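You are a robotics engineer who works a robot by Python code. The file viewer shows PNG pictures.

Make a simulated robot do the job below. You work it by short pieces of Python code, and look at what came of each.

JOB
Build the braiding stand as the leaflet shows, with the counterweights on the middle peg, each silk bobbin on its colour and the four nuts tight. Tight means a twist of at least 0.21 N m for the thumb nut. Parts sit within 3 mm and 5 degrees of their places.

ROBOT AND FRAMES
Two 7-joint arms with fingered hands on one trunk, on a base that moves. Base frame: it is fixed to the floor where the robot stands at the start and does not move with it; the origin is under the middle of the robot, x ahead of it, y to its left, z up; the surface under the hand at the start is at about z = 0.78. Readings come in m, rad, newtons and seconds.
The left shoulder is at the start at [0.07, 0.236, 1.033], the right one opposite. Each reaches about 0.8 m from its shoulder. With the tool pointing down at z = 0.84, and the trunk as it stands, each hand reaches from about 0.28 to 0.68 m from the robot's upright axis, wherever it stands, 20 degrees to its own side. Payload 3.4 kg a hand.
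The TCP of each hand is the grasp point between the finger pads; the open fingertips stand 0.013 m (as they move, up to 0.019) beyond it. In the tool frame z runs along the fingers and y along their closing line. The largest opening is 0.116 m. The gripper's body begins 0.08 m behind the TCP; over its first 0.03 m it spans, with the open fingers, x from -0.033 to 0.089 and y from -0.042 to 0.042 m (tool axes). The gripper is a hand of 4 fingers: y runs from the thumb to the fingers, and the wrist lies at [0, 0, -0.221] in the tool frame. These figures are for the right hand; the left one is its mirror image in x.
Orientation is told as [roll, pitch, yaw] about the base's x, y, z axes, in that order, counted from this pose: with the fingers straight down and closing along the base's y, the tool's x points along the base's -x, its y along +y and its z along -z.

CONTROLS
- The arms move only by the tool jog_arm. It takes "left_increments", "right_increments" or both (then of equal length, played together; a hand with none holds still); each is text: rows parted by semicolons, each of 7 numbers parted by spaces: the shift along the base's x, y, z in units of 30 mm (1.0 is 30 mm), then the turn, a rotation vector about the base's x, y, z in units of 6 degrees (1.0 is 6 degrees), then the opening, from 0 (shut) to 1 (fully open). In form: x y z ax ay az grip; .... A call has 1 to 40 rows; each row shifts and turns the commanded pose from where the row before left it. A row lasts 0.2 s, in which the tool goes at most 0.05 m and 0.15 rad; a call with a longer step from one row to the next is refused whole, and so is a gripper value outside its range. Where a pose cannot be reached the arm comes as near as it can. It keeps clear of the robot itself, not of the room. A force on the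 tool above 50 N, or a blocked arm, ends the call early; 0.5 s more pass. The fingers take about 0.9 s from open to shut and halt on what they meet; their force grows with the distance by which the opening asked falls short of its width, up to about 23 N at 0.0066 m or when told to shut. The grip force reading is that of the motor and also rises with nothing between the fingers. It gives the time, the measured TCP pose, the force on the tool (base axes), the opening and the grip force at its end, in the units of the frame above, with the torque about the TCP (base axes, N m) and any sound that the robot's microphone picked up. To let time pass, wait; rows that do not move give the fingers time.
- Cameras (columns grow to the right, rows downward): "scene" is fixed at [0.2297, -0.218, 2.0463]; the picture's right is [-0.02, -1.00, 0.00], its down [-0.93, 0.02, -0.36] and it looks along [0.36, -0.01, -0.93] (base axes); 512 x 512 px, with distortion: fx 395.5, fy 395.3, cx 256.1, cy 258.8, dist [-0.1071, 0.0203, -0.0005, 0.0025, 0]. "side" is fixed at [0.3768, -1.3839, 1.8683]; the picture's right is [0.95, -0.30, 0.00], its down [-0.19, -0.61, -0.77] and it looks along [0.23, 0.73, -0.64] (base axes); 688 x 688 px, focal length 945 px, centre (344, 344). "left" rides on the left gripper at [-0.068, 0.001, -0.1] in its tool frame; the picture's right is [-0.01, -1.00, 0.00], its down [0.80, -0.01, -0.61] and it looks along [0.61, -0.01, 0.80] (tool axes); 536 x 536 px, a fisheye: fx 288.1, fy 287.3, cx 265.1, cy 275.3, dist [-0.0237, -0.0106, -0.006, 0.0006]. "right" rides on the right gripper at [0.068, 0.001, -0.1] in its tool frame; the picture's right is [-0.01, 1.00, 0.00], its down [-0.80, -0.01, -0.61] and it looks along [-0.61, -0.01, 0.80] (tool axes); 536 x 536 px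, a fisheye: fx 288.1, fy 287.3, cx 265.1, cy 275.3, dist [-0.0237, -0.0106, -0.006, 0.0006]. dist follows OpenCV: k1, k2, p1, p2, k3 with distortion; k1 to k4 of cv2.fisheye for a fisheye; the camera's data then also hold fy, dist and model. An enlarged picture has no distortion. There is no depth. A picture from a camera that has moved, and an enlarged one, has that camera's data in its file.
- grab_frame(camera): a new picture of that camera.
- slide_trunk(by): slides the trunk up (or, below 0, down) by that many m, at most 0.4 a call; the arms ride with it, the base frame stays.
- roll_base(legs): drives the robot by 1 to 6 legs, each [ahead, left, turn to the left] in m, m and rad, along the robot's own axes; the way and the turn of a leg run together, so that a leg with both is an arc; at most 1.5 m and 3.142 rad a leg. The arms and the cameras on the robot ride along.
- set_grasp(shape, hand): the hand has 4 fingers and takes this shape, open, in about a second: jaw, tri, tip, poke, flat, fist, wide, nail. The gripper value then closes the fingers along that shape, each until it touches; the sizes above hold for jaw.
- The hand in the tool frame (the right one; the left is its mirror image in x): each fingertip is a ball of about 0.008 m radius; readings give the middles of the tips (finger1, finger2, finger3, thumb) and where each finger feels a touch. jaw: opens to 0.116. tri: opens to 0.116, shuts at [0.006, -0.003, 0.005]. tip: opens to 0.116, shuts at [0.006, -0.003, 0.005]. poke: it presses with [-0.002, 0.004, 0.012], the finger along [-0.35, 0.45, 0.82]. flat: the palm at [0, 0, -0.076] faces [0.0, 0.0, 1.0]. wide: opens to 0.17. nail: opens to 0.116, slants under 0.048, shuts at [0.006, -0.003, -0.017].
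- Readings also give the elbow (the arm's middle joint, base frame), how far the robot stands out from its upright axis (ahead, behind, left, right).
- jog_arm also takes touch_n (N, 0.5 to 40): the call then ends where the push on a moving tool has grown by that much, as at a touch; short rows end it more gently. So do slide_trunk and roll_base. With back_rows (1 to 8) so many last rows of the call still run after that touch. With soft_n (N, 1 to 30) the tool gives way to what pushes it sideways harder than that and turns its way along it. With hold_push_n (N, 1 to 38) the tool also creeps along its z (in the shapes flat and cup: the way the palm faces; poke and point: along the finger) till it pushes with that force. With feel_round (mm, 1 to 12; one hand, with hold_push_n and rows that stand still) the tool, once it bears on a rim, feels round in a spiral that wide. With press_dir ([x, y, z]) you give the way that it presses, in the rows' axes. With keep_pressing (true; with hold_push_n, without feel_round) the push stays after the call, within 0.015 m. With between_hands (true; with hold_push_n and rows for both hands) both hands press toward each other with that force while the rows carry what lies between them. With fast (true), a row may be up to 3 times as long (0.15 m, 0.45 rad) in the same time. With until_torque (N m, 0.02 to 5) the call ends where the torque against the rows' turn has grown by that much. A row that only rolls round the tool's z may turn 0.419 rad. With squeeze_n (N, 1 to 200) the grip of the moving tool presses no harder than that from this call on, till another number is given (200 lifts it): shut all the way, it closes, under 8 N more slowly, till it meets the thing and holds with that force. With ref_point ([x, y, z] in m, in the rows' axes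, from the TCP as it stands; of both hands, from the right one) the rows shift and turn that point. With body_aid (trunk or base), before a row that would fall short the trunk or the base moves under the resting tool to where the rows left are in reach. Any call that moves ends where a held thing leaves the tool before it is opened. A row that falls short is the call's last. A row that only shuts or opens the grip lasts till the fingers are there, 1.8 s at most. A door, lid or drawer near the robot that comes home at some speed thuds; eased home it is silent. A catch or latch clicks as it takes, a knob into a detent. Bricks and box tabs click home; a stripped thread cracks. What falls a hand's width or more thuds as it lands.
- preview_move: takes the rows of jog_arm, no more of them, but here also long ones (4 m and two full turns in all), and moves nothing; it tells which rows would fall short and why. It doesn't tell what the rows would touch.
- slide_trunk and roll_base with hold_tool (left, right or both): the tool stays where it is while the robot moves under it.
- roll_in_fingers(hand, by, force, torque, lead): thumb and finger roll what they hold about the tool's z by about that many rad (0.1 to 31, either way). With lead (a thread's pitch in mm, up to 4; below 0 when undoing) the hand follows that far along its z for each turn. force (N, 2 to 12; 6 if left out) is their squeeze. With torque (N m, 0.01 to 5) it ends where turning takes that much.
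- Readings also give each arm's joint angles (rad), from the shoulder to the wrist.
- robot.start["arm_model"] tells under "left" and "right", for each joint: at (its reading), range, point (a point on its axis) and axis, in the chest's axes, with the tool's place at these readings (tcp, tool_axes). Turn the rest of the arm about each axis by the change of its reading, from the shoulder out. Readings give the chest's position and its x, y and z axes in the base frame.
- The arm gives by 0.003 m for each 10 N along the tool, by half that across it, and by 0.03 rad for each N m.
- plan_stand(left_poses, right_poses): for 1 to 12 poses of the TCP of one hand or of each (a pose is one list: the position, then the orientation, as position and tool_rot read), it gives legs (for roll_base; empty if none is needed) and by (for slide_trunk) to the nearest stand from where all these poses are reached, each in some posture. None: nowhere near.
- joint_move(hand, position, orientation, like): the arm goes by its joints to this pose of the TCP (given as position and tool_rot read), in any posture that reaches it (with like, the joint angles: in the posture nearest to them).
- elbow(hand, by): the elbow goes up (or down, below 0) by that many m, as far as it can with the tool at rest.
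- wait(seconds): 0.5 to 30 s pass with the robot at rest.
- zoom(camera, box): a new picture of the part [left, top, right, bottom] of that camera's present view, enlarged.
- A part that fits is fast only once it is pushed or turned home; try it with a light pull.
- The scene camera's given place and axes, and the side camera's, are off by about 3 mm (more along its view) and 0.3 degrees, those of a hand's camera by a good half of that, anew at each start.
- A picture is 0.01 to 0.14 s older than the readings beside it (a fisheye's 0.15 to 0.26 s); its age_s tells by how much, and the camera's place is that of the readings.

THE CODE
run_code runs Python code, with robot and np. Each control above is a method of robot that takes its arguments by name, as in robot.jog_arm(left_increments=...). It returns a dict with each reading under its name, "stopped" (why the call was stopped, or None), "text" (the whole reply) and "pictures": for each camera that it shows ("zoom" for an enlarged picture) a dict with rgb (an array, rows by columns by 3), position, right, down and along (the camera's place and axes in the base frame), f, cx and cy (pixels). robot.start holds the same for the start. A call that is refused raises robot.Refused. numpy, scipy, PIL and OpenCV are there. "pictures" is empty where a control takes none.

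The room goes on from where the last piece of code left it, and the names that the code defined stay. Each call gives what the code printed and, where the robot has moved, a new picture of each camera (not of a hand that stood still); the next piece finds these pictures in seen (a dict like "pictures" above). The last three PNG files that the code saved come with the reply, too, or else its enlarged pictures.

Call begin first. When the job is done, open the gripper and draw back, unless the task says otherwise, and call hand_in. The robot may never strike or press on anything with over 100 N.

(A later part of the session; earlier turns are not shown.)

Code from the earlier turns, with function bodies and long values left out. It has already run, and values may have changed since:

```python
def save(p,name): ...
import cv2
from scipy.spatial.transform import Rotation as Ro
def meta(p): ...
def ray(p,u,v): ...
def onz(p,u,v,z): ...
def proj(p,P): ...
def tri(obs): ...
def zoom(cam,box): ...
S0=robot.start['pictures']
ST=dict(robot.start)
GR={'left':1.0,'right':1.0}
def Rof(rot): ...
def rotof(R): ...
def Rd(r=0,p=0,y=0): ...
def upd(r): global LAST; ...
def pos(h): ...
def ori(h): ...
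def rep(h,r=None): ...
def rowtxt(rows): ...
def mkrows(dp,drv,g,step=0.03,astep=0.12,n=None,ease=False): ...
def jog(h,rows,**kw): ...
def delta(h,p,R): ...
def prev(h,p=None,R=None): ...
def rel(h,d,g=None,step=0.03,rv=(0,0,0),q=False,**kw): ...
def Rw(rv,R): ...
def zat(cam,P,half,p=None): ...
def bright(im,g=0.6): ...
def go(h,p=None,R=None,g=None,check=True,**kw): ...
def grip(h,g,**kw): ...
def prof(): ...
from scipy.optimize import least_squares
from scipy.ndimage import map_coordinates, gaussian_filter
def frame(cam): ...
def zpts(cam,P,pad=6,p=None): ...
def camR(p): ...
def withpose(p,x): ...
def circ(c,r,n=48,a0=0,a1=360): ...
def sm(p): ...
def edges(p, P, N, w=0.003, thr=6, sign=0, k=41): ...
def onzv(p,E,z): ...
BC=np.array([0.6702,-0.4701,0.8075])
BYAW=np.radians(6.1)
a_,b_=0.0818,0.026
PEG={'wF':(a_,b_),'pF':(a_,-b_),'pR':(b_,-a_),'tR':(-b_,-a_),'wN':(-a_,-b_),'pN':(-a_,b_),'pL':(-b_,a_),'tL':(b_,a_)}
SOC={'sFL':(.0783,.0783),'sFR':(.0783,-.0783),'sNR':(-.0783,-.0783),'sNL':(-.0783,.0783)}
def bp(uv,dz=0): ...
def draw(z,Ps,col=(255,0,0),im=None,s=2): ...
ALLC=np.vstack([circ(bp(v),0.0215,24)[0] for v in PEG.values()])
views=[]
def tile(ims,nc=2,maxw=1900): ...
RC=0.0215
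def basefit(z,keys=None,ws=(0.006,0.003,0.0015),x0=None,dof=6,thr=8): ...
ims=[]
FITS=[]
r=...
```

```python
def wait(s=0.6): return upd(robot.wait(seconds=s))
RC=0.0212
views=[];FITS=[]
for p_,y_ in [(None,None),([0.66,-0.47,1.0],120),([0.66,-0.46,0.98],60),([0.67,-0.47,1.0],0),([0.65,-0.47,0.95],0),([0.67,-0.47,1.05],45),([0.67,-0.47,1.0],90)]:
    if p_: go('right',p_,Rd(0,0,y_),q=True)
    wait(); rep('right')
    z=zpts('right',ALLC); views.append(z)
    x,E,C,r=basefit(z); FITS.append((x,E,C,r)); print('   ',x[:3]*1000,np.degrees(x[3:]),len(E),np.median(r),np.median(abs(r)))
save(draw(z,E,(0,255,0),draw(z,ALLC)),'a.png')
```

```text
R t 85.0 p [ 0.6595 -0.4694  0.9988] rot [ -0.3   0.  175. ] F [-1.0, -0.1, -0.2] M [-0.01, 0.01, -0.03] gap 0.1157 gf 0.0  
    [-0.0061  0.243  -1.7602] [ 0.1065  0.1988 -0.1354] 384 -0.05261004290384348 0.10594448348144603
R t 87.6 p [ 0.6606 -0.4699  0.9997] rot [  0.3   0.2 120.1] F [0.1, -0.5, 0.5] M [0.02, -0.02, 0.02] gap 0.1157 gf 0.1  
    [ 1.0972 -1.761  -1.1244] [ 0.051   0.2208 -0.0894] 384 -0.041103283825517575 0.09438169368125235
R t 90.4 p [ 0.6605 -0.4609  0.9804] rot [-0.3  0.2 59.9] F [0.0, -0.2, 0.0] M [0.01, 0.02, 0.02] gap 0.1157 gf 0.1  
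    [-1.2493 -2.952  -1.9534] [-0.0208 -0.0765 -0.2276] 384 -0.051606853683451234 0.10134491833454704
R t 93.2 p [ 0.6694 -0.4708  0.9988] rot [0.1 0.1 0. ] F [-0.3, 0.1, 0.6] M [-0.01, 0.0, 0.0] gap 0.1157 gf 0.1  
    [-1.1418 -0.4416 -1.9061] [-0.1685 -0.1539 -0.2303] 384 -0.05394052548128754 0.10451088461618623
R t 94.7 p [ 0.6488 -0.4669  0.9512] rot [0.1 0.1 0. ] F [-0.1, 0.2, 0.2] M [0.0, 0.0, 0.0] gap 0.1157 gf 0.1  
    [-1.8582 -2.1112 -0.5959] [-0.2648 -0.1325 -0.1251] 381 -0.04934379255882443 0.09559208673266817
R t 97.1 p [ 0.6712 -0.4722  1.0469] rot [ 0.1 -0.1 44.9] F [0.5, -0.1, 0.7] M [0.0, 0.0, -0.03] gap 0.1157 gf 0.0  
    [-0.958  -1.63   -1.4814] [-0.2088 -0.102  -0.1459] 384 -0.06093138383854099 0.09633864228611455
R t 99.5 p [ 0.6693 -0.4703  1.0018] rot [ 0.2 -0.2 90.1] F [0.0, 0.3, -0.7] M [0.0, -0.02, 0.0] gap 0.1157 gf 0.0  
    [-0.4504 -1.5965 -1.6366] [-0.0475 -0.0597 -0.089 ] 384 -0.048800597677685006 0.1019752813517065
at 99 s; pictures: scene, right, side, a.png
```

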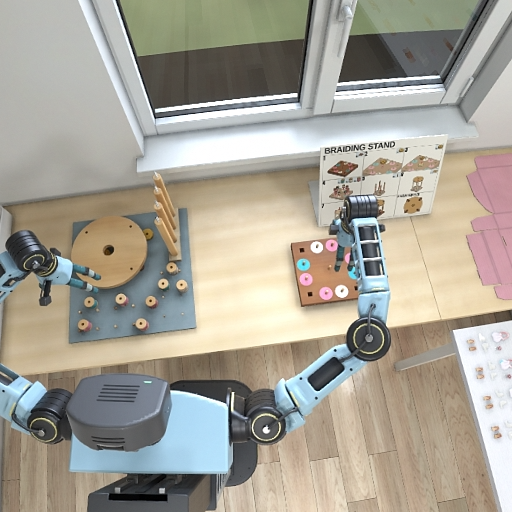

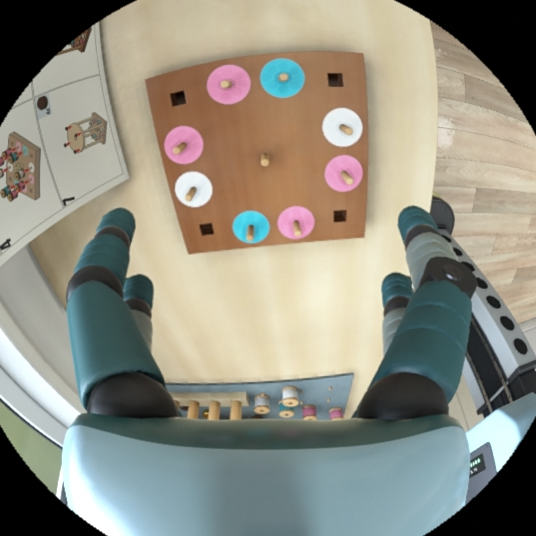

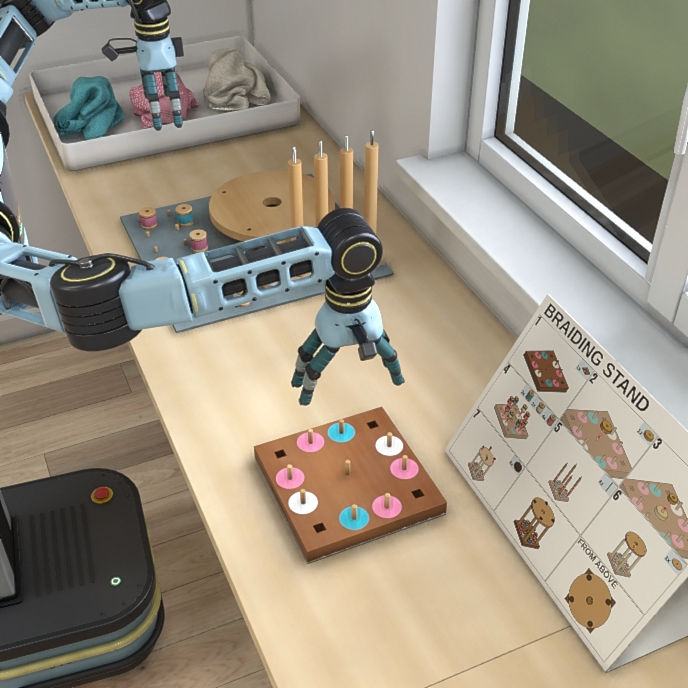

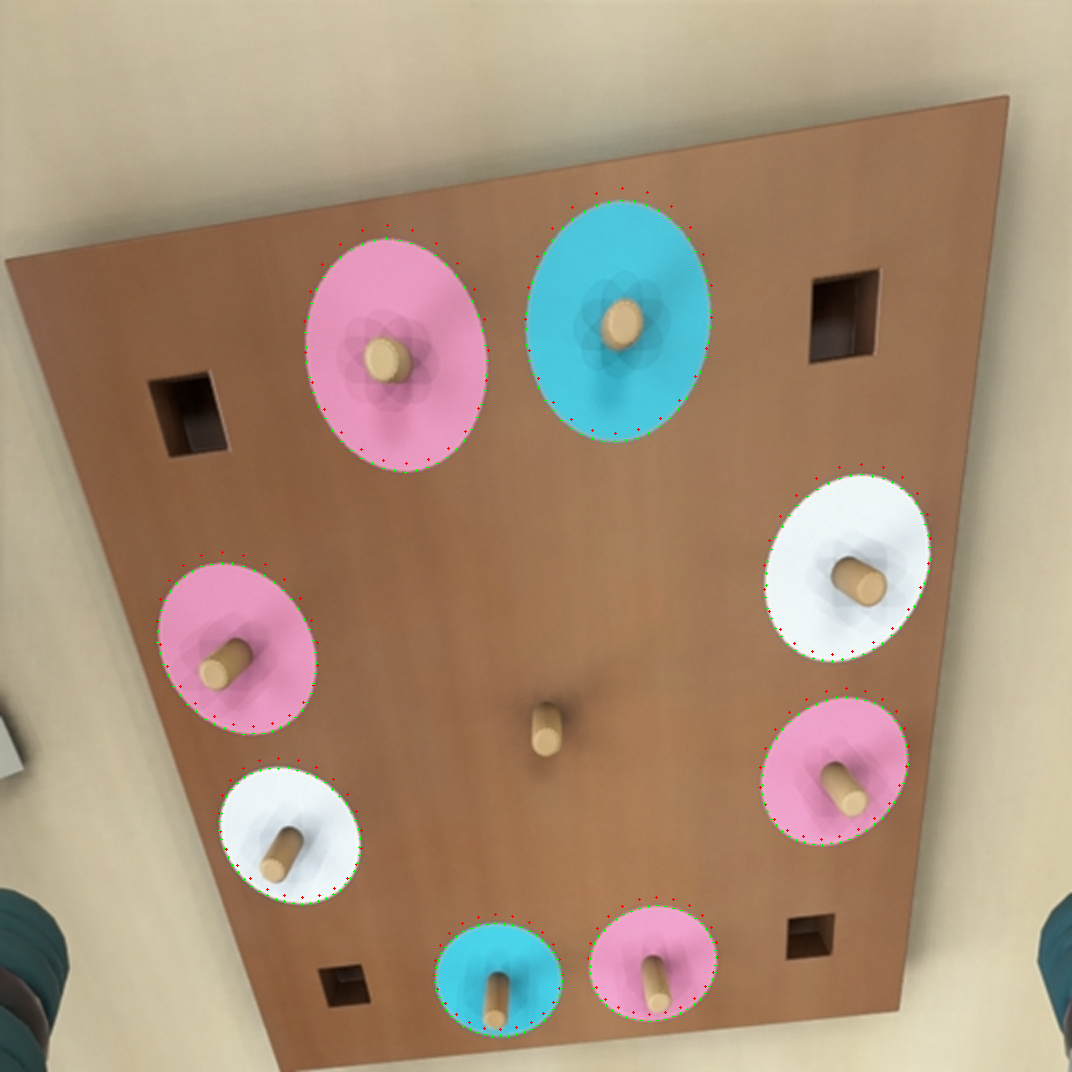

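```python
# joint refinement of b_, RC (a_ fixes the scale)
def setpeg(a,b):
    global PEG,a_,b_; a_,b_=a,b
    PEG={'wF':(a,b),'pF':(a,-b),'pR':(b,-a),'tR':(-b,-a),'wN':(-a,-b),'pN':(-a,b),'pL':(-b,a),'tL':(b,a)}
keys=list(PEG); C0=np.array([bp(PEG[k]) for k in keys])
idx=[np.argmin(np.linalg.norm(F[2][:,None]-C0[None],axis=2),1) for F in FITS]
def f(y):
    setpeg(0.0818,y[0]); Cn=np.array([bp(PEG[k]) for k in keys]); out=[]
    for i,(z,F) in enumerate(zip(views,FITS)):
        q=withpose(z,y[2+6*i:8+6*i]); out.append((np.linalg.norm(onzv(q,F[1],BC[2])-Cn[idx[i]],axis=1)-y[1])*1000)
    return np.concatenate(out)
s=least_squares(f,np.r_[0.026,RC,np.concatenate([F[0] for F in FITS])],loss='cauchy',f_scale=0.3,x_scale=0.001)
f(s.x); RC=s.x[1]; print(s.x[:2],np.median(abs(s.fun)),np.hypot(a_,b_),np.degrees(np.arctan2(b_,a_)))
Q=[withpose(z,s.x[2+6*i:8+6*i]) for i,z in enumerate(views)]
print(s.x[2:].reshape(-1,6)*[1000,1000,1000,57.3,57.3,57.3])
def ortho(q,c,half,z,n=400,yaw=0):
    t=np.linspace(half,-half,n); U,V=np.meshgrid(t,t,indexing='ij')
    cy,sy=np.cos(yaw),np.sin(yaw)
    P=np.stack([c[0]+cy*U-sy*V,c[1]+sy*U+cy*V,np.full_like(U,z)],-1).reshape(-1,3)
    uv=proj(q,P).reshape(n,n,2).astype(np.float32)
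    return cv2.remap(q['rgb'],uv[...,0],uv[...,1],cv2.INTER_CUBIC)
def grid(im,half,stp=0.005):
    im=im.copy(); n=im.shape[0]
    for a in np.arange(-np.floor(half/stp)*stp,half+1e-9,stp):
        for b in np.arange(-np.floor(half/stp)*stp,half+1e-9,stp):
            cv2.circle(im,(int(round((half-a)/(2*half)*(n-1))),int(round((half-b)/(2*half)*(n-1)))),1,(255,0,0) if abs(a)+abs(b)>1e-9 else (0,255,0),-1)
    return im
ims=[]
for q in [Q[0],Q[4]]:
    ims+=[grid(ortho(q,bp(v),0.015,BC[2],301,BYAW),0.015) for v in SOC.values()]+[grid(ortho(q,bp((0,0)),0.015,BC[2]+0.025,301,BYAW),0.015),grid(ortho(q,bp(PEG['pN']),0.015,BC[2]+0.025,301,BYAW),0.015)]
save(tile(ims,6),'a.png')
```

```text
[0.0259 0.0211] 0.07590754468907862 0.08580317540082227 17.570794666047885
[[-0.0916  0.2992 -1.9236  0.0978  0.1903 -0.1295]
 [ 0.9996 -1.7052 -1.3002  0.0483  0.2066 -0.0898]
 [-1.2538 -2.9992 -2.1615 -0.0041 -0.0838 -0.224 ]
 [-1.1689 -0.4134 -2.1255 -0.1751 -0.1683 -0.2257]
 [-1.8593 -2.08   -0.7841 -0.2725 -0.1466 -0.1212]
 [-0.9483 -1.595  -1.718  -0.2089 -0.1056 -0.1417]
 [-0.4723 -1.5795 -1.843  -0.0408 -0.0636 -0.0855]]
at 99 s; pictures: a.png
```

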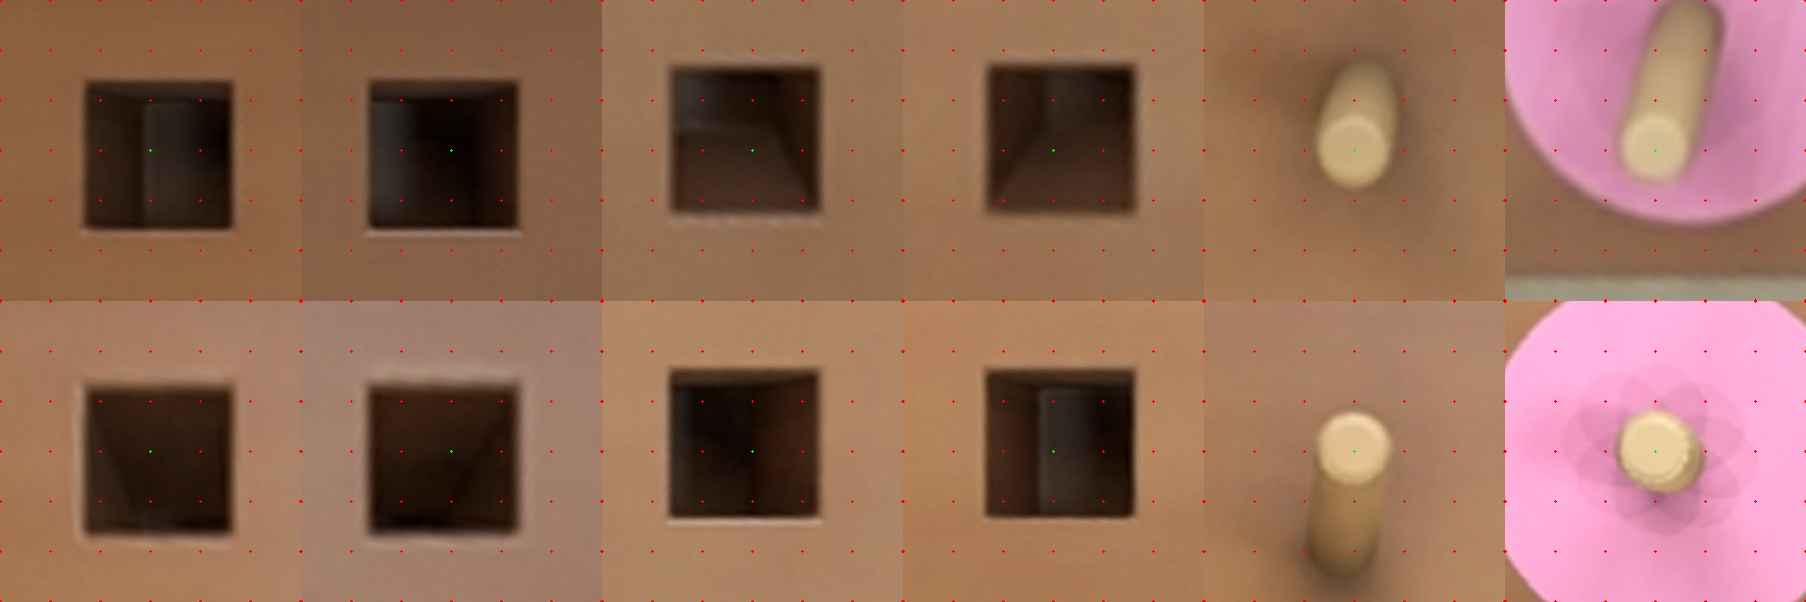

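```python
setpeg(0.08205,0.02598); RC=0.02116; s_=0.0778
SOC={'sFL':(s_,s_),'sFR':(s_,-s_),'sNR':(-s_,-s_),'sNL':(-s_,s_)}
HE={'left':np.zeros(6),'right':np.zeros(6)}   # camera mount correction in the camera's own axes
def corr(z,he=None):
    he=HE[z['cam']] if he is None else he; Rc=camR(z); return withpose(z,np.r_[Rc@he[:3],Rc@he[3:]])
def handeye(views,Qs):
    # Qs: true camera poses in the object's assumed frame; solves mount error and object's shift/yaw
    def f(y):
        out=[]
        for z,q in zip(views,Qs):
            c=corr(z,y[:6]); Rz=Ro.from_rotvec([0,0,y[9]]).as_matrix(); o=np.mean([v['tcp'] for v in views],0)
            qp=Rz@(q['position']-o)+o+y[6:9]; qR=Rz@camR(q)
            dR=Ro.from_matrix(qR@camR(c).T).as_rotvec()
            lever=z['tcp']-c['position']
            out+=list((qp-c['position']+np.cross(dR,lever))/0.0007)+list(dR/0.002)
        return np.r_[out,y[:3]/0.0017,y[3:6]/0.003]
    s=least_squares(f,np.zeros(10),x_scale=0.001); return s.x,s.fun
Q=[withpose(z,basefit(z)[0]) for z in views]
y,res=handeye(views,Q); print(y[:3]*1000,np.degrees(y[3:6]),y[6:9]*1000,np.degrees(y[9]),res.std())
HE['right']=y[:6]; BC=BC+y[6:9]; BYAW+=y[9]; print(BC,np.degrees(BYAW)); RV=views
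go('right',[0.55,-0.40,1.10],Rd(0,0,30))
DC=np.array([0.7423,0.2713,0.8324]); DYAW=np.radians(6.4)
def dholes(c=None,yaw=None):
    c=DC if c is None else c; yaw=DYAW if yaw is None else yaw
    return [c+0.11*np.array([np.cos(yaw+np.pi/4+k*np.pi/2),np.sin(yaw+np.pi/4+k*np.pi/2),0]) for k in range(4)]
LV=[]
for p_,y_ in [([0.66,0.29,1.02],179),([0.68,0.29,1.02],135),([0.72,0.31,1.03],100)]:
    try: go('left',p_,Rd(0,0,y_))
    except RuntimeError as e: print(e); continue
    wait(); LV.append(zpts('left',circ(DC,0.135)[0]))
DP=np.vstack([circ(DC,0.132)[0],circ(DC,0.021,24)[0]]+[circ(h,0.004,8)[0] for h in dholes()])
save(tile([draw(z,DP) for z in LV]),'a.png')
```

```text
[-0.7164 -0.8726 -0.6164] [-0.0783 -0.1091 -0.0382] [0.8831 1.0256 0.8185] 0.10799644997140131 0.7745315000991813
[ 0.6711 -0.4691  0.8083] 6.207996449971401
R t 101.7 p [ 0.5508 -0.3995  1.1023] rot [-0.2  0.1 30.3] F [0.0, 0.0, 0.0] M [0.02, -0.02, 0.03] gap 0.1157 gf 0.1  
L t 103.2 p [0.6608 0.2898 1.0186] rot [ -0.2  -0.3 179.2] F [-1.0, 0.1, -0.3] M [0.0, -0.01, 0.0] gap 0.1159 gf 0.1  
L t 106.0 p [0.6801 0.29   1.0205] rot [  0.3  -0.1 135. ] F [0.8, -0.8, -0.3] M [0.01, -0.02, 0.02] gap 0.1159 gf 0.0  
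L t 108.3 p [0.7197 0.3119 1.0303] rot [ 0.2  0.3 99.9] F [0.0, 1.1, 0.2] M [0.01, 0.04, 0.01] gap 0.1159 gf 0.1
at 109 s; pictures: scene, right, left, side, a.png
```

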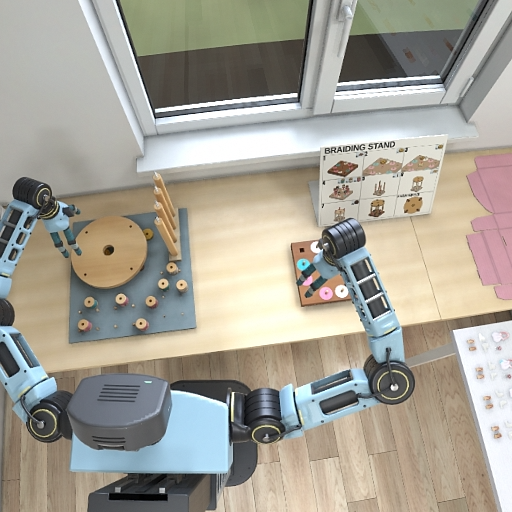

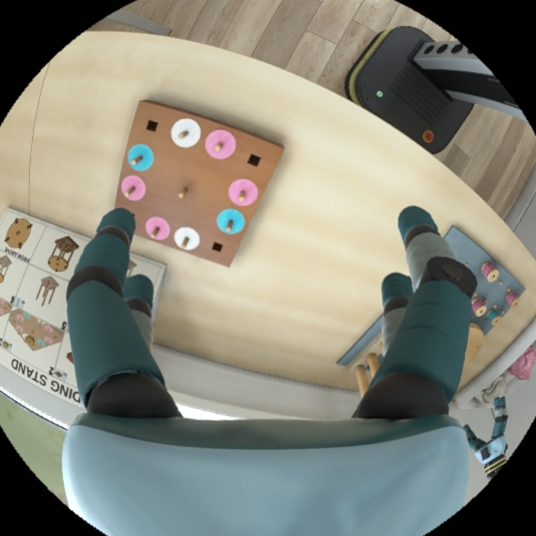

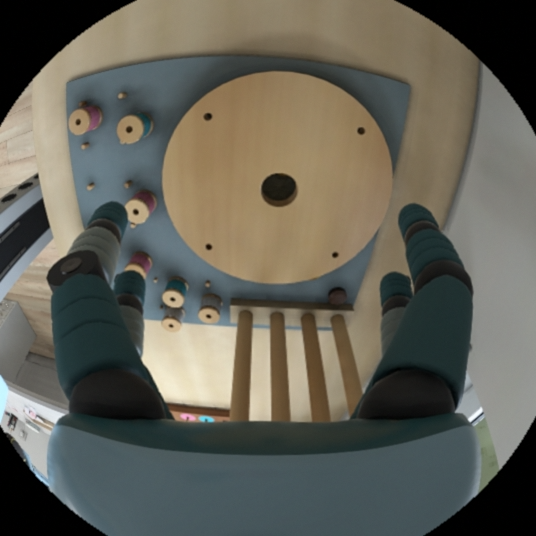

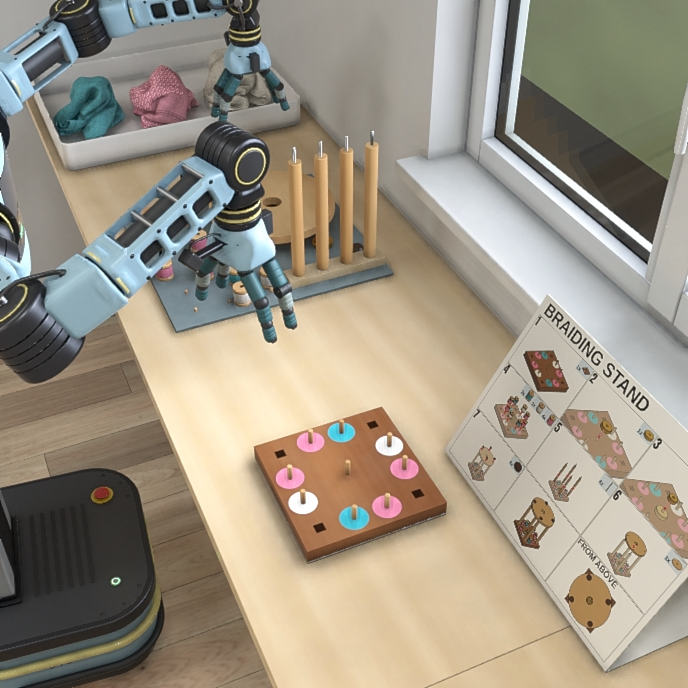

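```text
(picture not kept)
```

```python
def cfit(z,circles,ws=(0.005,0.003,0.0015),dof=6,thr=4,x0=None,freeR=False):
    # circles: (centre, radius, sign, n[,a0,a1]); solves the camera's pose
    x=np.zeros(6) if x0 is None else np.array(x0,float); sm(z); dr=np.zeros(len(circles))
    for w in ws:
        q=withpose(z,x); Es=[];I=[]
        for i,c in enumerate(circles):
            P,N=circ(c[0],c[1]+dr[i],*c[3:]); E,ok,b=edges(q,P,N,w=min(w,c[1]*0.9),thr=thr,sign=c[2]); Es.append(E[ok]); I+=[i]*ok.sum()
        E=np.vstack(Es); I=np.array(I); C=np.array([c[0] for c in circles])[I]; Rr=np.array([c[1] for c in circles])
        def f(y):
            xx=np.r_[y[:dof],x[dof:]]; d=y[dof:] if freeR else dr
            return np.r_[(np.linalg.norm(onzv(withpose(z,xx),E,C[:,2])-C,axis=1)-(Rr+d)[I])*1000,xx[3:]*20,d*100]
        s=least_squares(f,np.r_[x[:dof],dr] if freeR else x[:dof],loss='cauchy',f_scale=0.3,x_scale=0.001); x=np.r_[s.x[:dof],x[dof:]]
        if freeR: dr=s.x[dof:]
    return x,E,dr,s.fun[:len(E)]
ims=[];Q=[]
for z in LV:
    cs=[(DC,0.131,-1,96),(DC,0.0205,1,32)]+[(h,0.004,1,20) for h in dholes()]
    x,E,dr,r=cfit(z,cs,freeR=True); print(x[:3]*1000,np.degrees(x[3:]),dr*1000,np.median(abs(r))); ims.append(draw(z,E,(0,255,0),s=1)); Q.append(withpose(z,x))
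y,res=handeye(LV,Q); print(y[:3]*1000,np.degrees(y[3:6]),y[6:9]*1000,np.degrees(y[9]),res.std())
save(tile(ims,3),'a.png')
```

```text
[ 1.2741  1.2582 -4.8453] [-0.0177  0.1798 -0.0028] [-1.5964 -0.5867  0.0445  0.1816  0.2555  0.0732] 0.1126310924308557
[ 1.1491 -1.5883 -4.3607] [ 0.2507 -0.0318  0.0163] [-1.5898 -0.5706  0.1503  0.1342  0.0567  0.0145] 0.1151543197564775
[ 0.2278 -2.0282 -3.9805] [ 0.1927 -0.1638 -0.0657] [-1.6598 -0.6059  0.1644  0.1621  0.035  -0.1113] 0.0951541800391087
[0.7243 1.5613 1.2042] [0.1384 0.0984 0.0549] [0.7506 0.1587 4.4176] 0.034324410333828985 0.533190759618407
at 109 s; pictures: a.png
```

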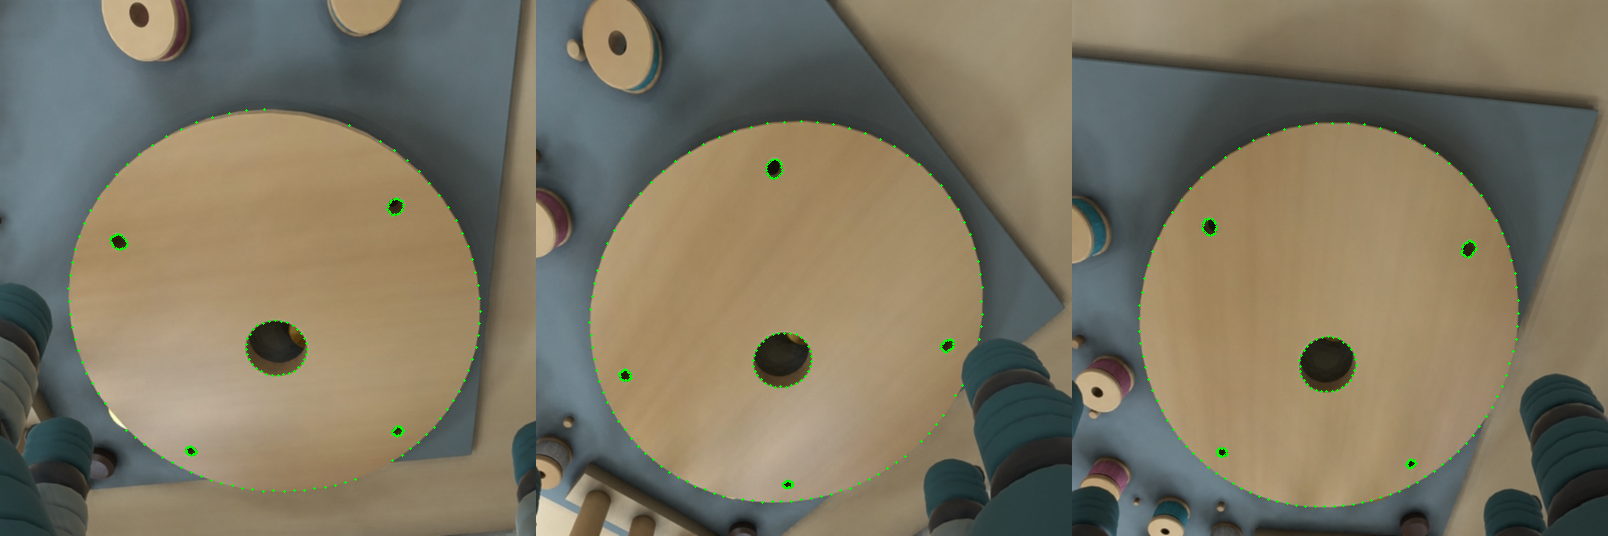

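```python
HE['left']=y[:6]; DC=np.array([0.7430,0.2715,0.8358]); DYAW=np.radians(6.43)
def Rt(R,rv): return R@Ro.from_rotvec(np.radians(rv)).as_matrix()
def shape(h,s):
    r=upd(robot.set_grasp(shape=s,hand=h)); GR[h]=1.0; return r
def tips(h): return pos(h)+np.array(ST[h+'_fingertips'])@ori(h).T
RD=Rt(Rd(0,0,96.43),[0,35,0]); print(RD)
e1=np.array([np.cos(DYAW),np.sin(DYAW),0]); e2=np.array([-np.sin(DYAW),np.cos(DYAW),0])
pin=DC-0.075*e1+[0,0,-0.006]-0.002*e2
PD=pin-RD@[-0.019,0,0.005]; print(PD)
shape('left','wide'); grip('left',0.74)
go('left',PD+[0,0,0.06],RD)
print(prev('left',PD,RD))
go('left',PD+[0,0,0.025],RD,step=0.01); wait()
print(tips('left'),ST['left_joint angles'],ST['left_elbow'])
z=zpts('left',np.vstack([circ(DC,0.025)[0],tips('left'),DC-0.14*e1]),pad=25)
save(draw(corr(z),np.vstack([circ(DC,0.02)[0],circ(DC,0.13,200)[0],tips('left')])),'a.png')
save(zat('side',DC-0.07*e1,80),'b.png')
```

```text
[[ 0.0917 -0.9937  0.0642]
 [-0.814  -0.112  -0.57  ]
 [ 0.5736  0.     -0.8192]]
[0.6701 0.2485 0.8448]
L t 112.9 p [0.6689 0.247  0.9054] rot [-0.5 34.6 96.6] F [-0.1, -0.3, -0.7] M [0.0, 0.01, 0.01] gap 0.1245 gf 0.0  
every row is in reach
left fingertips at the last pose, as now bent (base frame): [[0.6, 0.255, 0.831], [0.604, 0.224, 0.853], [0.743, 0.239, 0.853], [0.74, 0.27, 0.831]]
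L t 114.2 p [0.67   0.2471 0.8677] rot [ 0.5 35.1 96.5] F [-0.2, 0.1, -0.1] M [-0.01, -0.01, 0.01] gap 0.1245 gf 0.1  
[[0.5982 0.2533 0.8552]
 [0.603  0.2225 0.8773]
 [0.7415 0.2378 0.8764]
 [0.7382 0.2692 0.8547]] [1.435, 1.075, -1.639, 1.464, -1.025, 1.129, 0.318] [0.369, 0.4609, 1.1136]
at 115 s; pictures: scene, left, side, a.png, b.png
```

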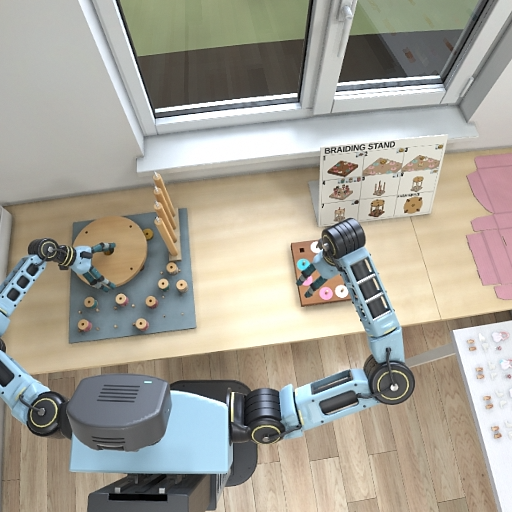

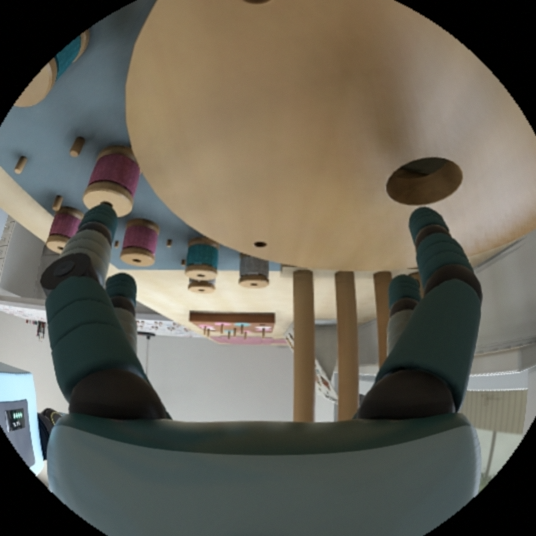

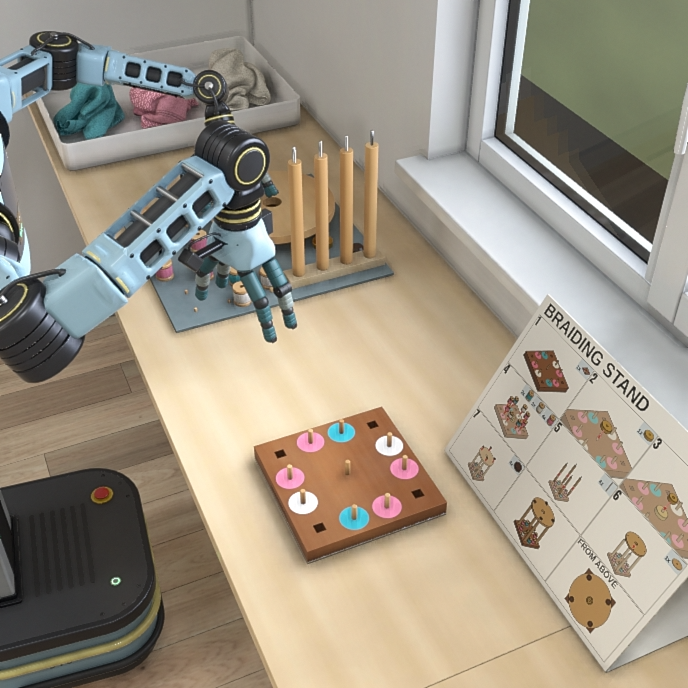

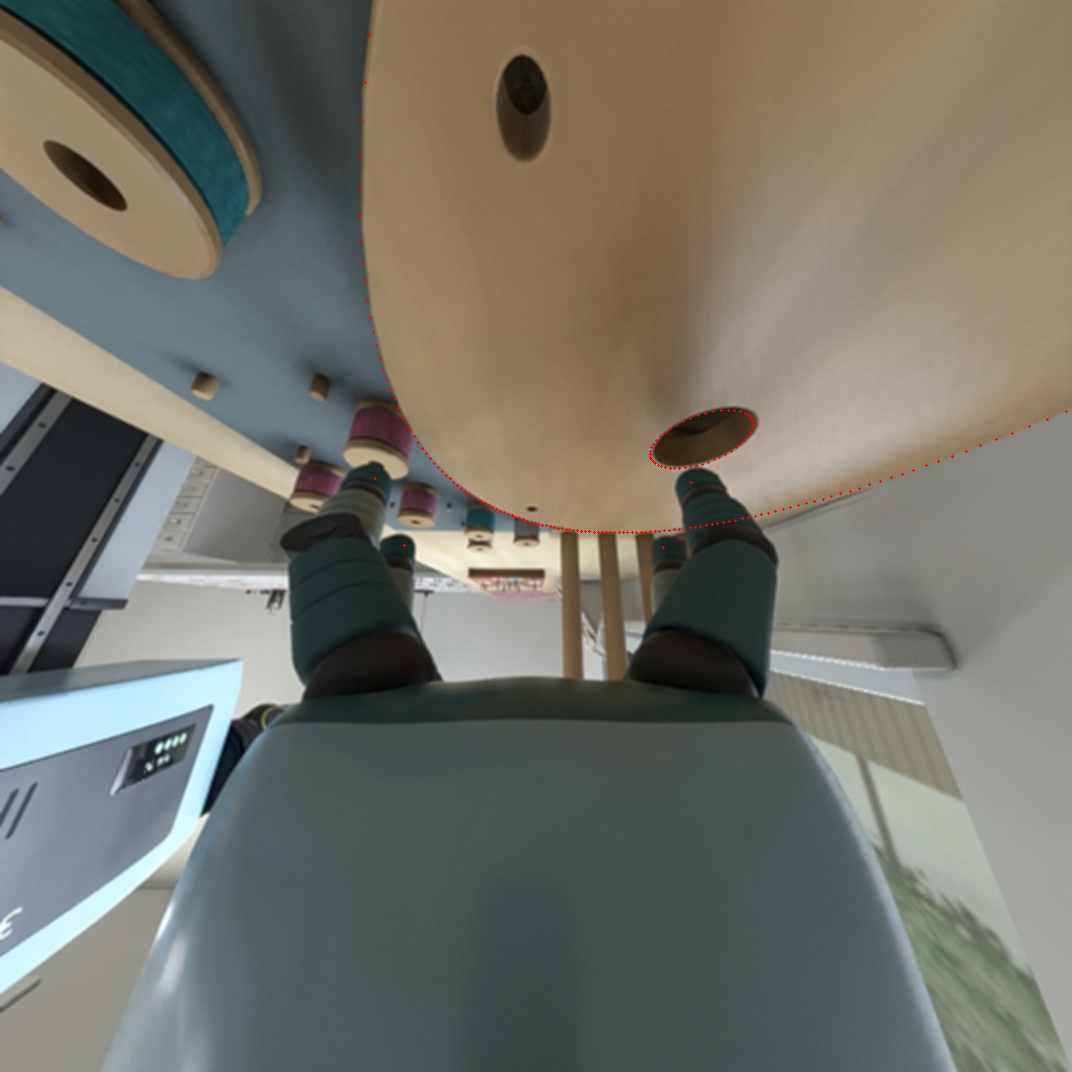

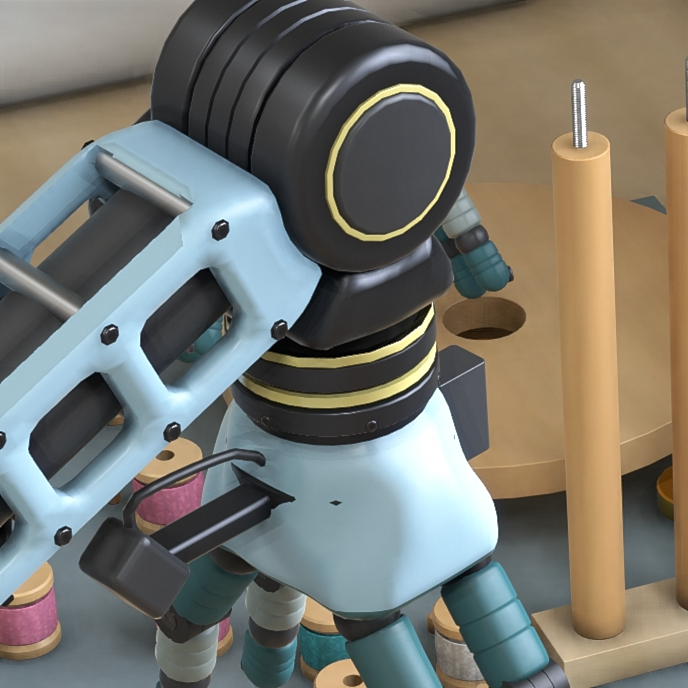

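```python
go('right',[0.47,-0.52,0.98],Rd(0,0,0))
r=go('left',PD,RD,step=0.004,touch_n=4); wait(); F0=np.array(wait(1.0)['left_contact_force']); print(F0)
print(tips('left'))
r=grip('left',0.0); rep('left'); r=wait(1.0); print(r['text'])
print(tips('left'))
def shots(P,h='left',half=70):
    a=zat('side',P,half)['rgb']; b=zat('scene',P,half*0.55)['rgb']; c=frame(h)['rgb']
    return tile([a,cv2.resize(b,(688,688)),cv2.resize(c,(688,688))],3)
save(shots(DC-0.05*e1),'a.png')
```

```text
R t 116.7 p [ 0.4679 -0.5205  0.9776] rot [-0.5 -0.1  0. ] F [0.4, 0.6, -0.2] M [-0.03, -0.02, 0.0] gap 0.1157 gf 0.0  
L t 118.3 p [0.6686 0.2482 0.8464] rot [-0.2 35.1 95.7] F [-0.1, -0.7, -0.3] M [0.03, -0.01, 0.01] gap 0.1245 gf 0.1  
[-0.4 -0.6  0. ]
[[0.5969 0.2551 0.8337]
 [0.6012 0.2242 0.8558]
 [0.7399 0.2382 0.8559]
 [0.737  0.2697 0.8342]]
L t 121.3 p [0.6686 0.2483 0.8463] rot [-0.2 35.1 95.7] F [0.7, 0.1, -0.2] M [0.03, -0.01, -0.03] gap 0.1026 gf 0.1  
time: 122.3
left_position: [0.6685, 0.2483, 0.8464]
left_tool_rot: [-0.003, 0.612, 1.671]
left_contact_force: [-0.3, 0.6, -1.3]
left_mean force: [0.3, 0.16, -0.12]
left_moment: [0.01, 0.03, -0.01]
left_finger_gap: 0.096
left_grip_force: 0.0
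left_shape: wide
left_fingertips: [[-0.0193, 0.0613, 0.0041], [0.0187, 0.0388, 0.0049], [0.0186, -0.0388, 0.0046], [-0.0194, -0.0644, 0.0054]]
left_touch: [-, -, -, [-0.0204, -0.0577, 0.0004]]
left_joint angles: [1.389, 1.063, -1.642, 1.442, -1.025, 1.091, 0.271]
left_elbow: [0.3725, 0.4606, 1.1023]
right_position: [0.4679, -0.5204, 0.9778]
right_tool_rot: [-0.01, -0.002, 0.002]
right_contact_force: [0.3, 0.3, 0.1]
right_mean force: [0.01, -0.14, 0.09]
right_moment: [0.01, 0.0, 0.01]
right_finger_gap: 0.1157
right_grip_force: 0.1
right_shape: jaw
right_fingertips: [[0.0186, 0.0661, 0.0047], [-0.0189, 0.0665, 0.0046], [-0.0187, -0.0656, 0.0045], [0.019, -0.0667, 0.0049]]
right_joint angles: [2.234, 1.862, -1.887, 1.908, -1.648, 1.934, 1.628]
right_elbow: [0.1792, -0.506, 1.0948]
trunk travel left (down, up): [-0.639, 0.301]
robot x, y, heading: [0.1475, -0.0015, 0.0]
stands out: [0.598, 0.263, 0.522, 0.595]
chest position: [0.1474, 0.0004, 1.133]
chest axes: [[1.0, 0.0, -0.002], [0.0, 1.0, 0.0005], [0.002, -0.0005, 1.0]]
[[0.6062 0.2554 0.8318]
 [0.6317 0.2263 0.853 ]
 [0.7089 0.2345 0.8534]
 [0.7313 0.2676 0.831 ]]
at 122 s; pictures: scene, right, left, side, a.png
```

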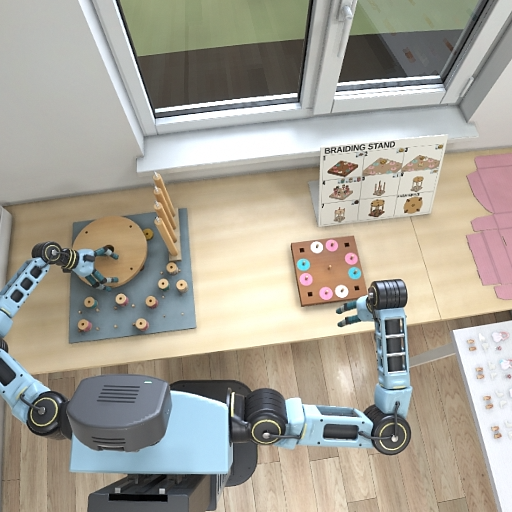

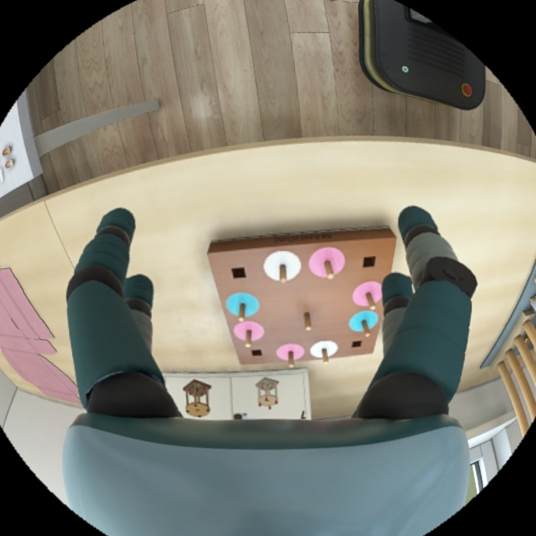

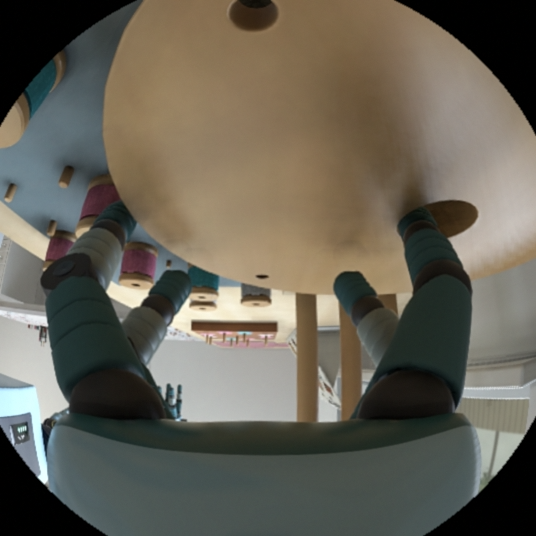

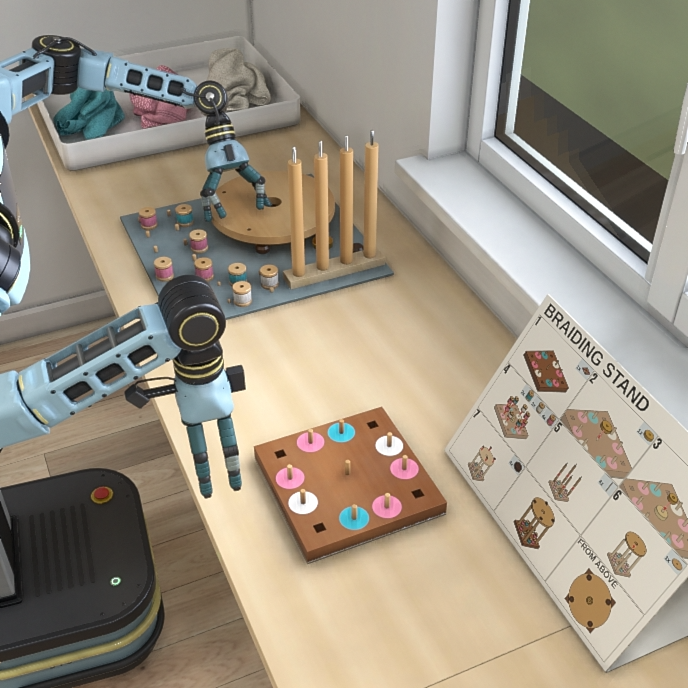

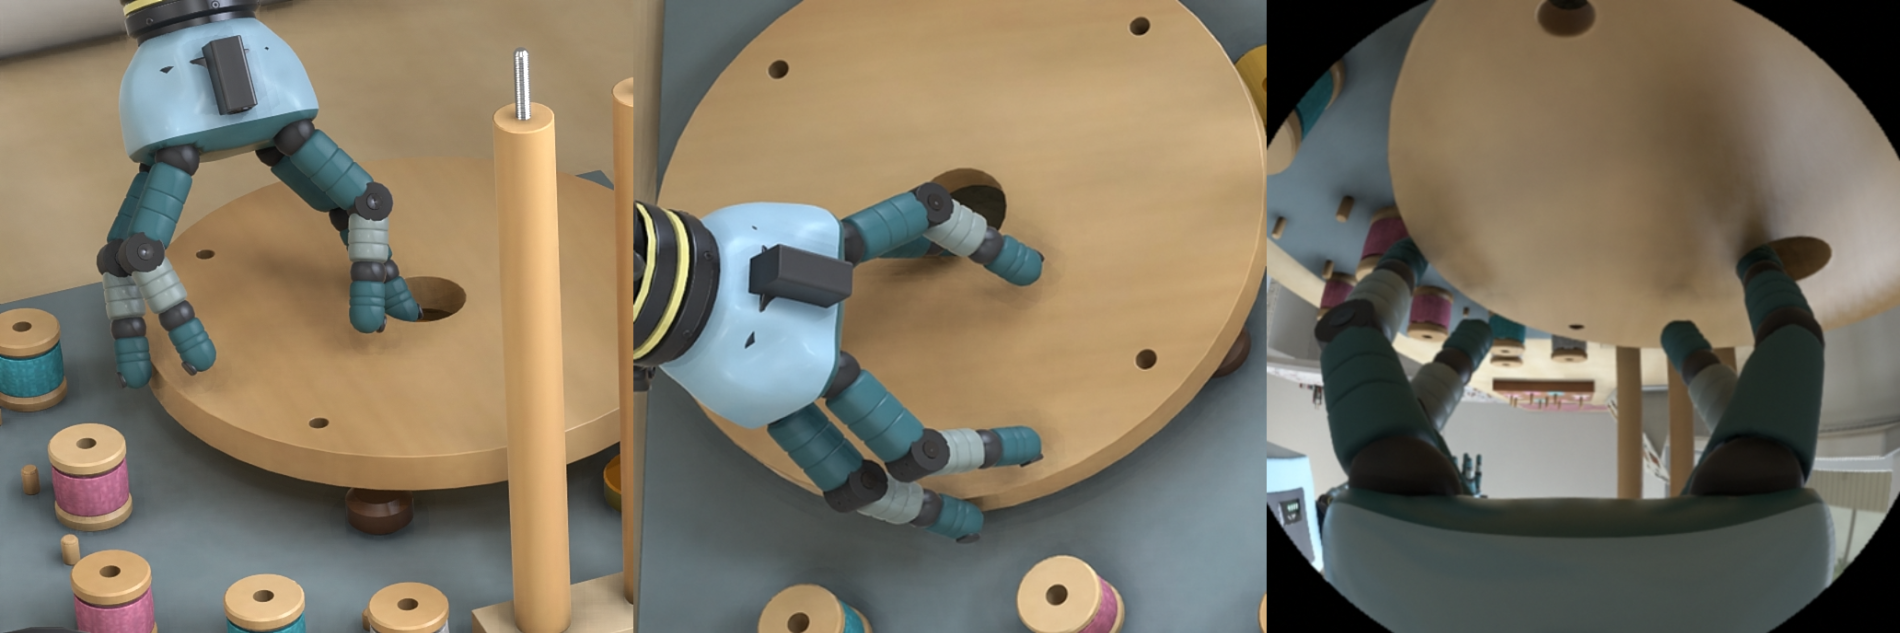

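```python
def fing(h): print('   tips',ST[h+'_fingertips'],'touch',LAST.get(h+'_touch'),'gap',ST[h+'_finger_gap'],'gf',ST[h+'_grip_force'])
for i in range(3):
    jog('left',[[0,0,0,0,0,0,0]]*6); fing('left')
print(LAST['text'][:700])
```

```text
tips [[-0.0193, 0.0613, 0.0041], [0.0196, 0.01, 0.0048], [0.0187, -0.0122, 0.0044], [-0.0194, -0.0644, 0.0054]] touch [None, None, None, [-0.0205, -0.0566, 0.0]] gap 0.0768 gf 0.1
   tips [[-0.0195, 0.0582, 0.0043], [0.0194, 0.0055, 0.0037], [0.0193, -0.0049, 0.0041], [-0.0185, -0.0619, 0.0048]] touch [[-0.0187, 0.0536, 0.0016], None, None, [-0.019, -0.0573, 0.002]] gap 0.0718 gf 23.0
   tips [[-0.0195, 0.0582, 0.0043], [0.0194, 0.0055, 0.0037], [0.0193, -0.0049, 0.0041], [-0.0185, -0.0619, 0.0048]] touch [[-0.0195, 0.0537, 0.0028], None, None, [-0.0193, -0.057, 0.0022]] gap 0.0718 gf 22.9
time: 126.7
left_position: [0.6686, 0.2483, 0.8466]
left_tool_rot: [-0.001, 0.612, 1.67]
left_contact_force: [1.2, 0.6, 1.2]
left_mean force: [1.07, 0.05, 1.0]
left_moment: [0.01, 0.07, -0.09]
left_finger_gap: 0.0718
left_grip_force: 22.9
left_shape: wide
left_fingertips: [[-0.0195, 0.0582, 0.0043], [0.0194, 0.0055, 0.0037], [0.0193, -0.0049, 0.0041], [-0.0185, -0.0619, 0.0048]]
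left_touch: [[-0.0195, 0.0537, 0.0028], -, -, [-0.0193, -0.057, 0.0022]]
left_joint angles: [1.389, 1.059, -1.642, 1.438, -1.023, 1.096, 0.269]
left_elbow: [0.3725, 0.4606, 1.1023]
right_position: [0.468, -0.5204, 0.9777]
right_tool_rot: [-0.01, -0.002, 0.002]
right_contact_force: [-0.5, -0.8, -0.2]
right_mean force:
at 127 s; pictures: scene, left, side
```

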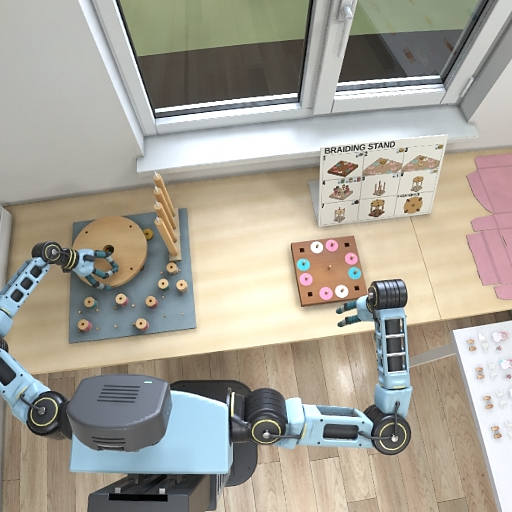

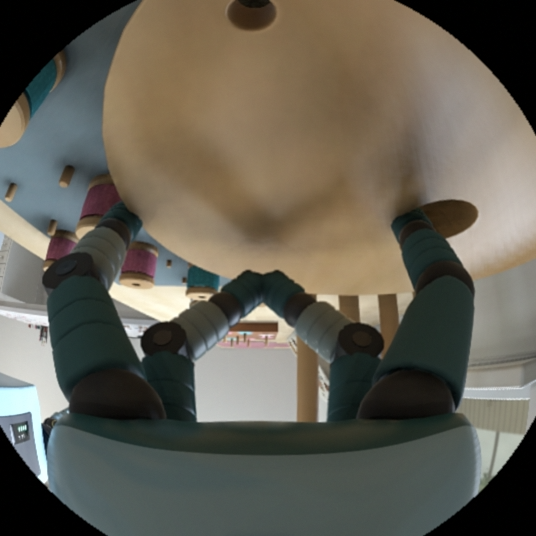

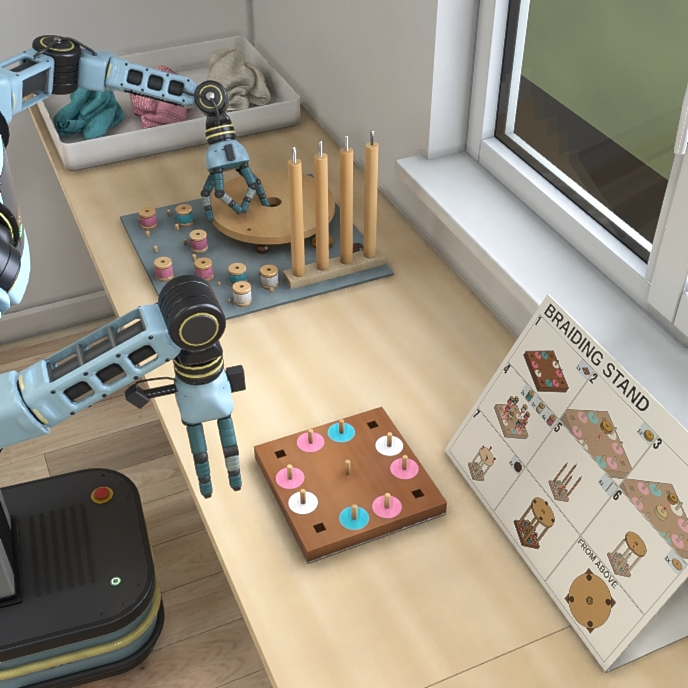

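```python
def mf(h,s=1.0):
    r=wait(s); return np.array(r[h+'_mean force'])
for i in range(4):
    r=rel('left',[0,0,0.002],q=True); F=mf('left'); print(pos('left'),F,ST['left_moment']); fing('left')
    if r['stopped']: break
save(shots(DC-0.0*e1,half=80),'a.png')
```

```text
[0.6693 0.2483 0.8469] [ 0.85  0.68 -2.47] [-0.05, 0.19, -0.14]
   tips [[-0.0195, 0.0582, 0.0043], [0.0194, 0.0055, 0.0037], [0.0193, -0.0049, 0.0041], [-0.0193, -0.0624, 0.0048]] touch [[-0.0184, 0.0529, 0.0028], None, None, [-0.0194, -0.0566, 0.0022]] gap 0.0717 gf 23.3
[0.6703 0.2492 0.8487] [-0.17 -0.36 -5.1 ] [-0.1, 0.31, -0.09]
   tips [[-0.0195, 0.0582, 0.0043], [0.0194, 0.0055, 0.0037], [0.0193, -0.0049, 0.0041], [-0.0189, -0.061, 0.0047]] touch [[-0.0193, 0.0539, 0.0033], None, None, [-0.0191, -0.0558, 0.0027]] gap 0.0718 gf 23.6
[0.6694 0.2469 0.8502] [ 0.22  0.   -5.29] [-0.05, 0.37, -0.04]
   tips [[-0.0195, 0.0582, 0.0043], [0.0194, 0.0055, 0.0037], [0.0193, -0.0049, 0.0041], [-0.0189, -0.061, 0.0047]] touch [[-0.0195, 0.0539, 0.0027], None, None, [-0.0181, -0.0558, 0.0032]] gap 0.0718 gf 22.9
[0.6689 0.2494 0.8532] [-0.3   0.01 -5.26] [-0.1, 0.35, -0.03]
   tips [[-0.0195, 0.0582, 0.0043], [0.0194, 0.0055, 0.0037], [0.0193, -0.0049, 0.0041], [-0.0189, -0.061, 0.0047]] touch [[-0.0203, 0.054, 0.003], None, None, [-0.0199, -0.0559, 0.0048]] gap 0.0718 gf 23.2
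at 133 s; pictures: scene, left, side, a.png
```

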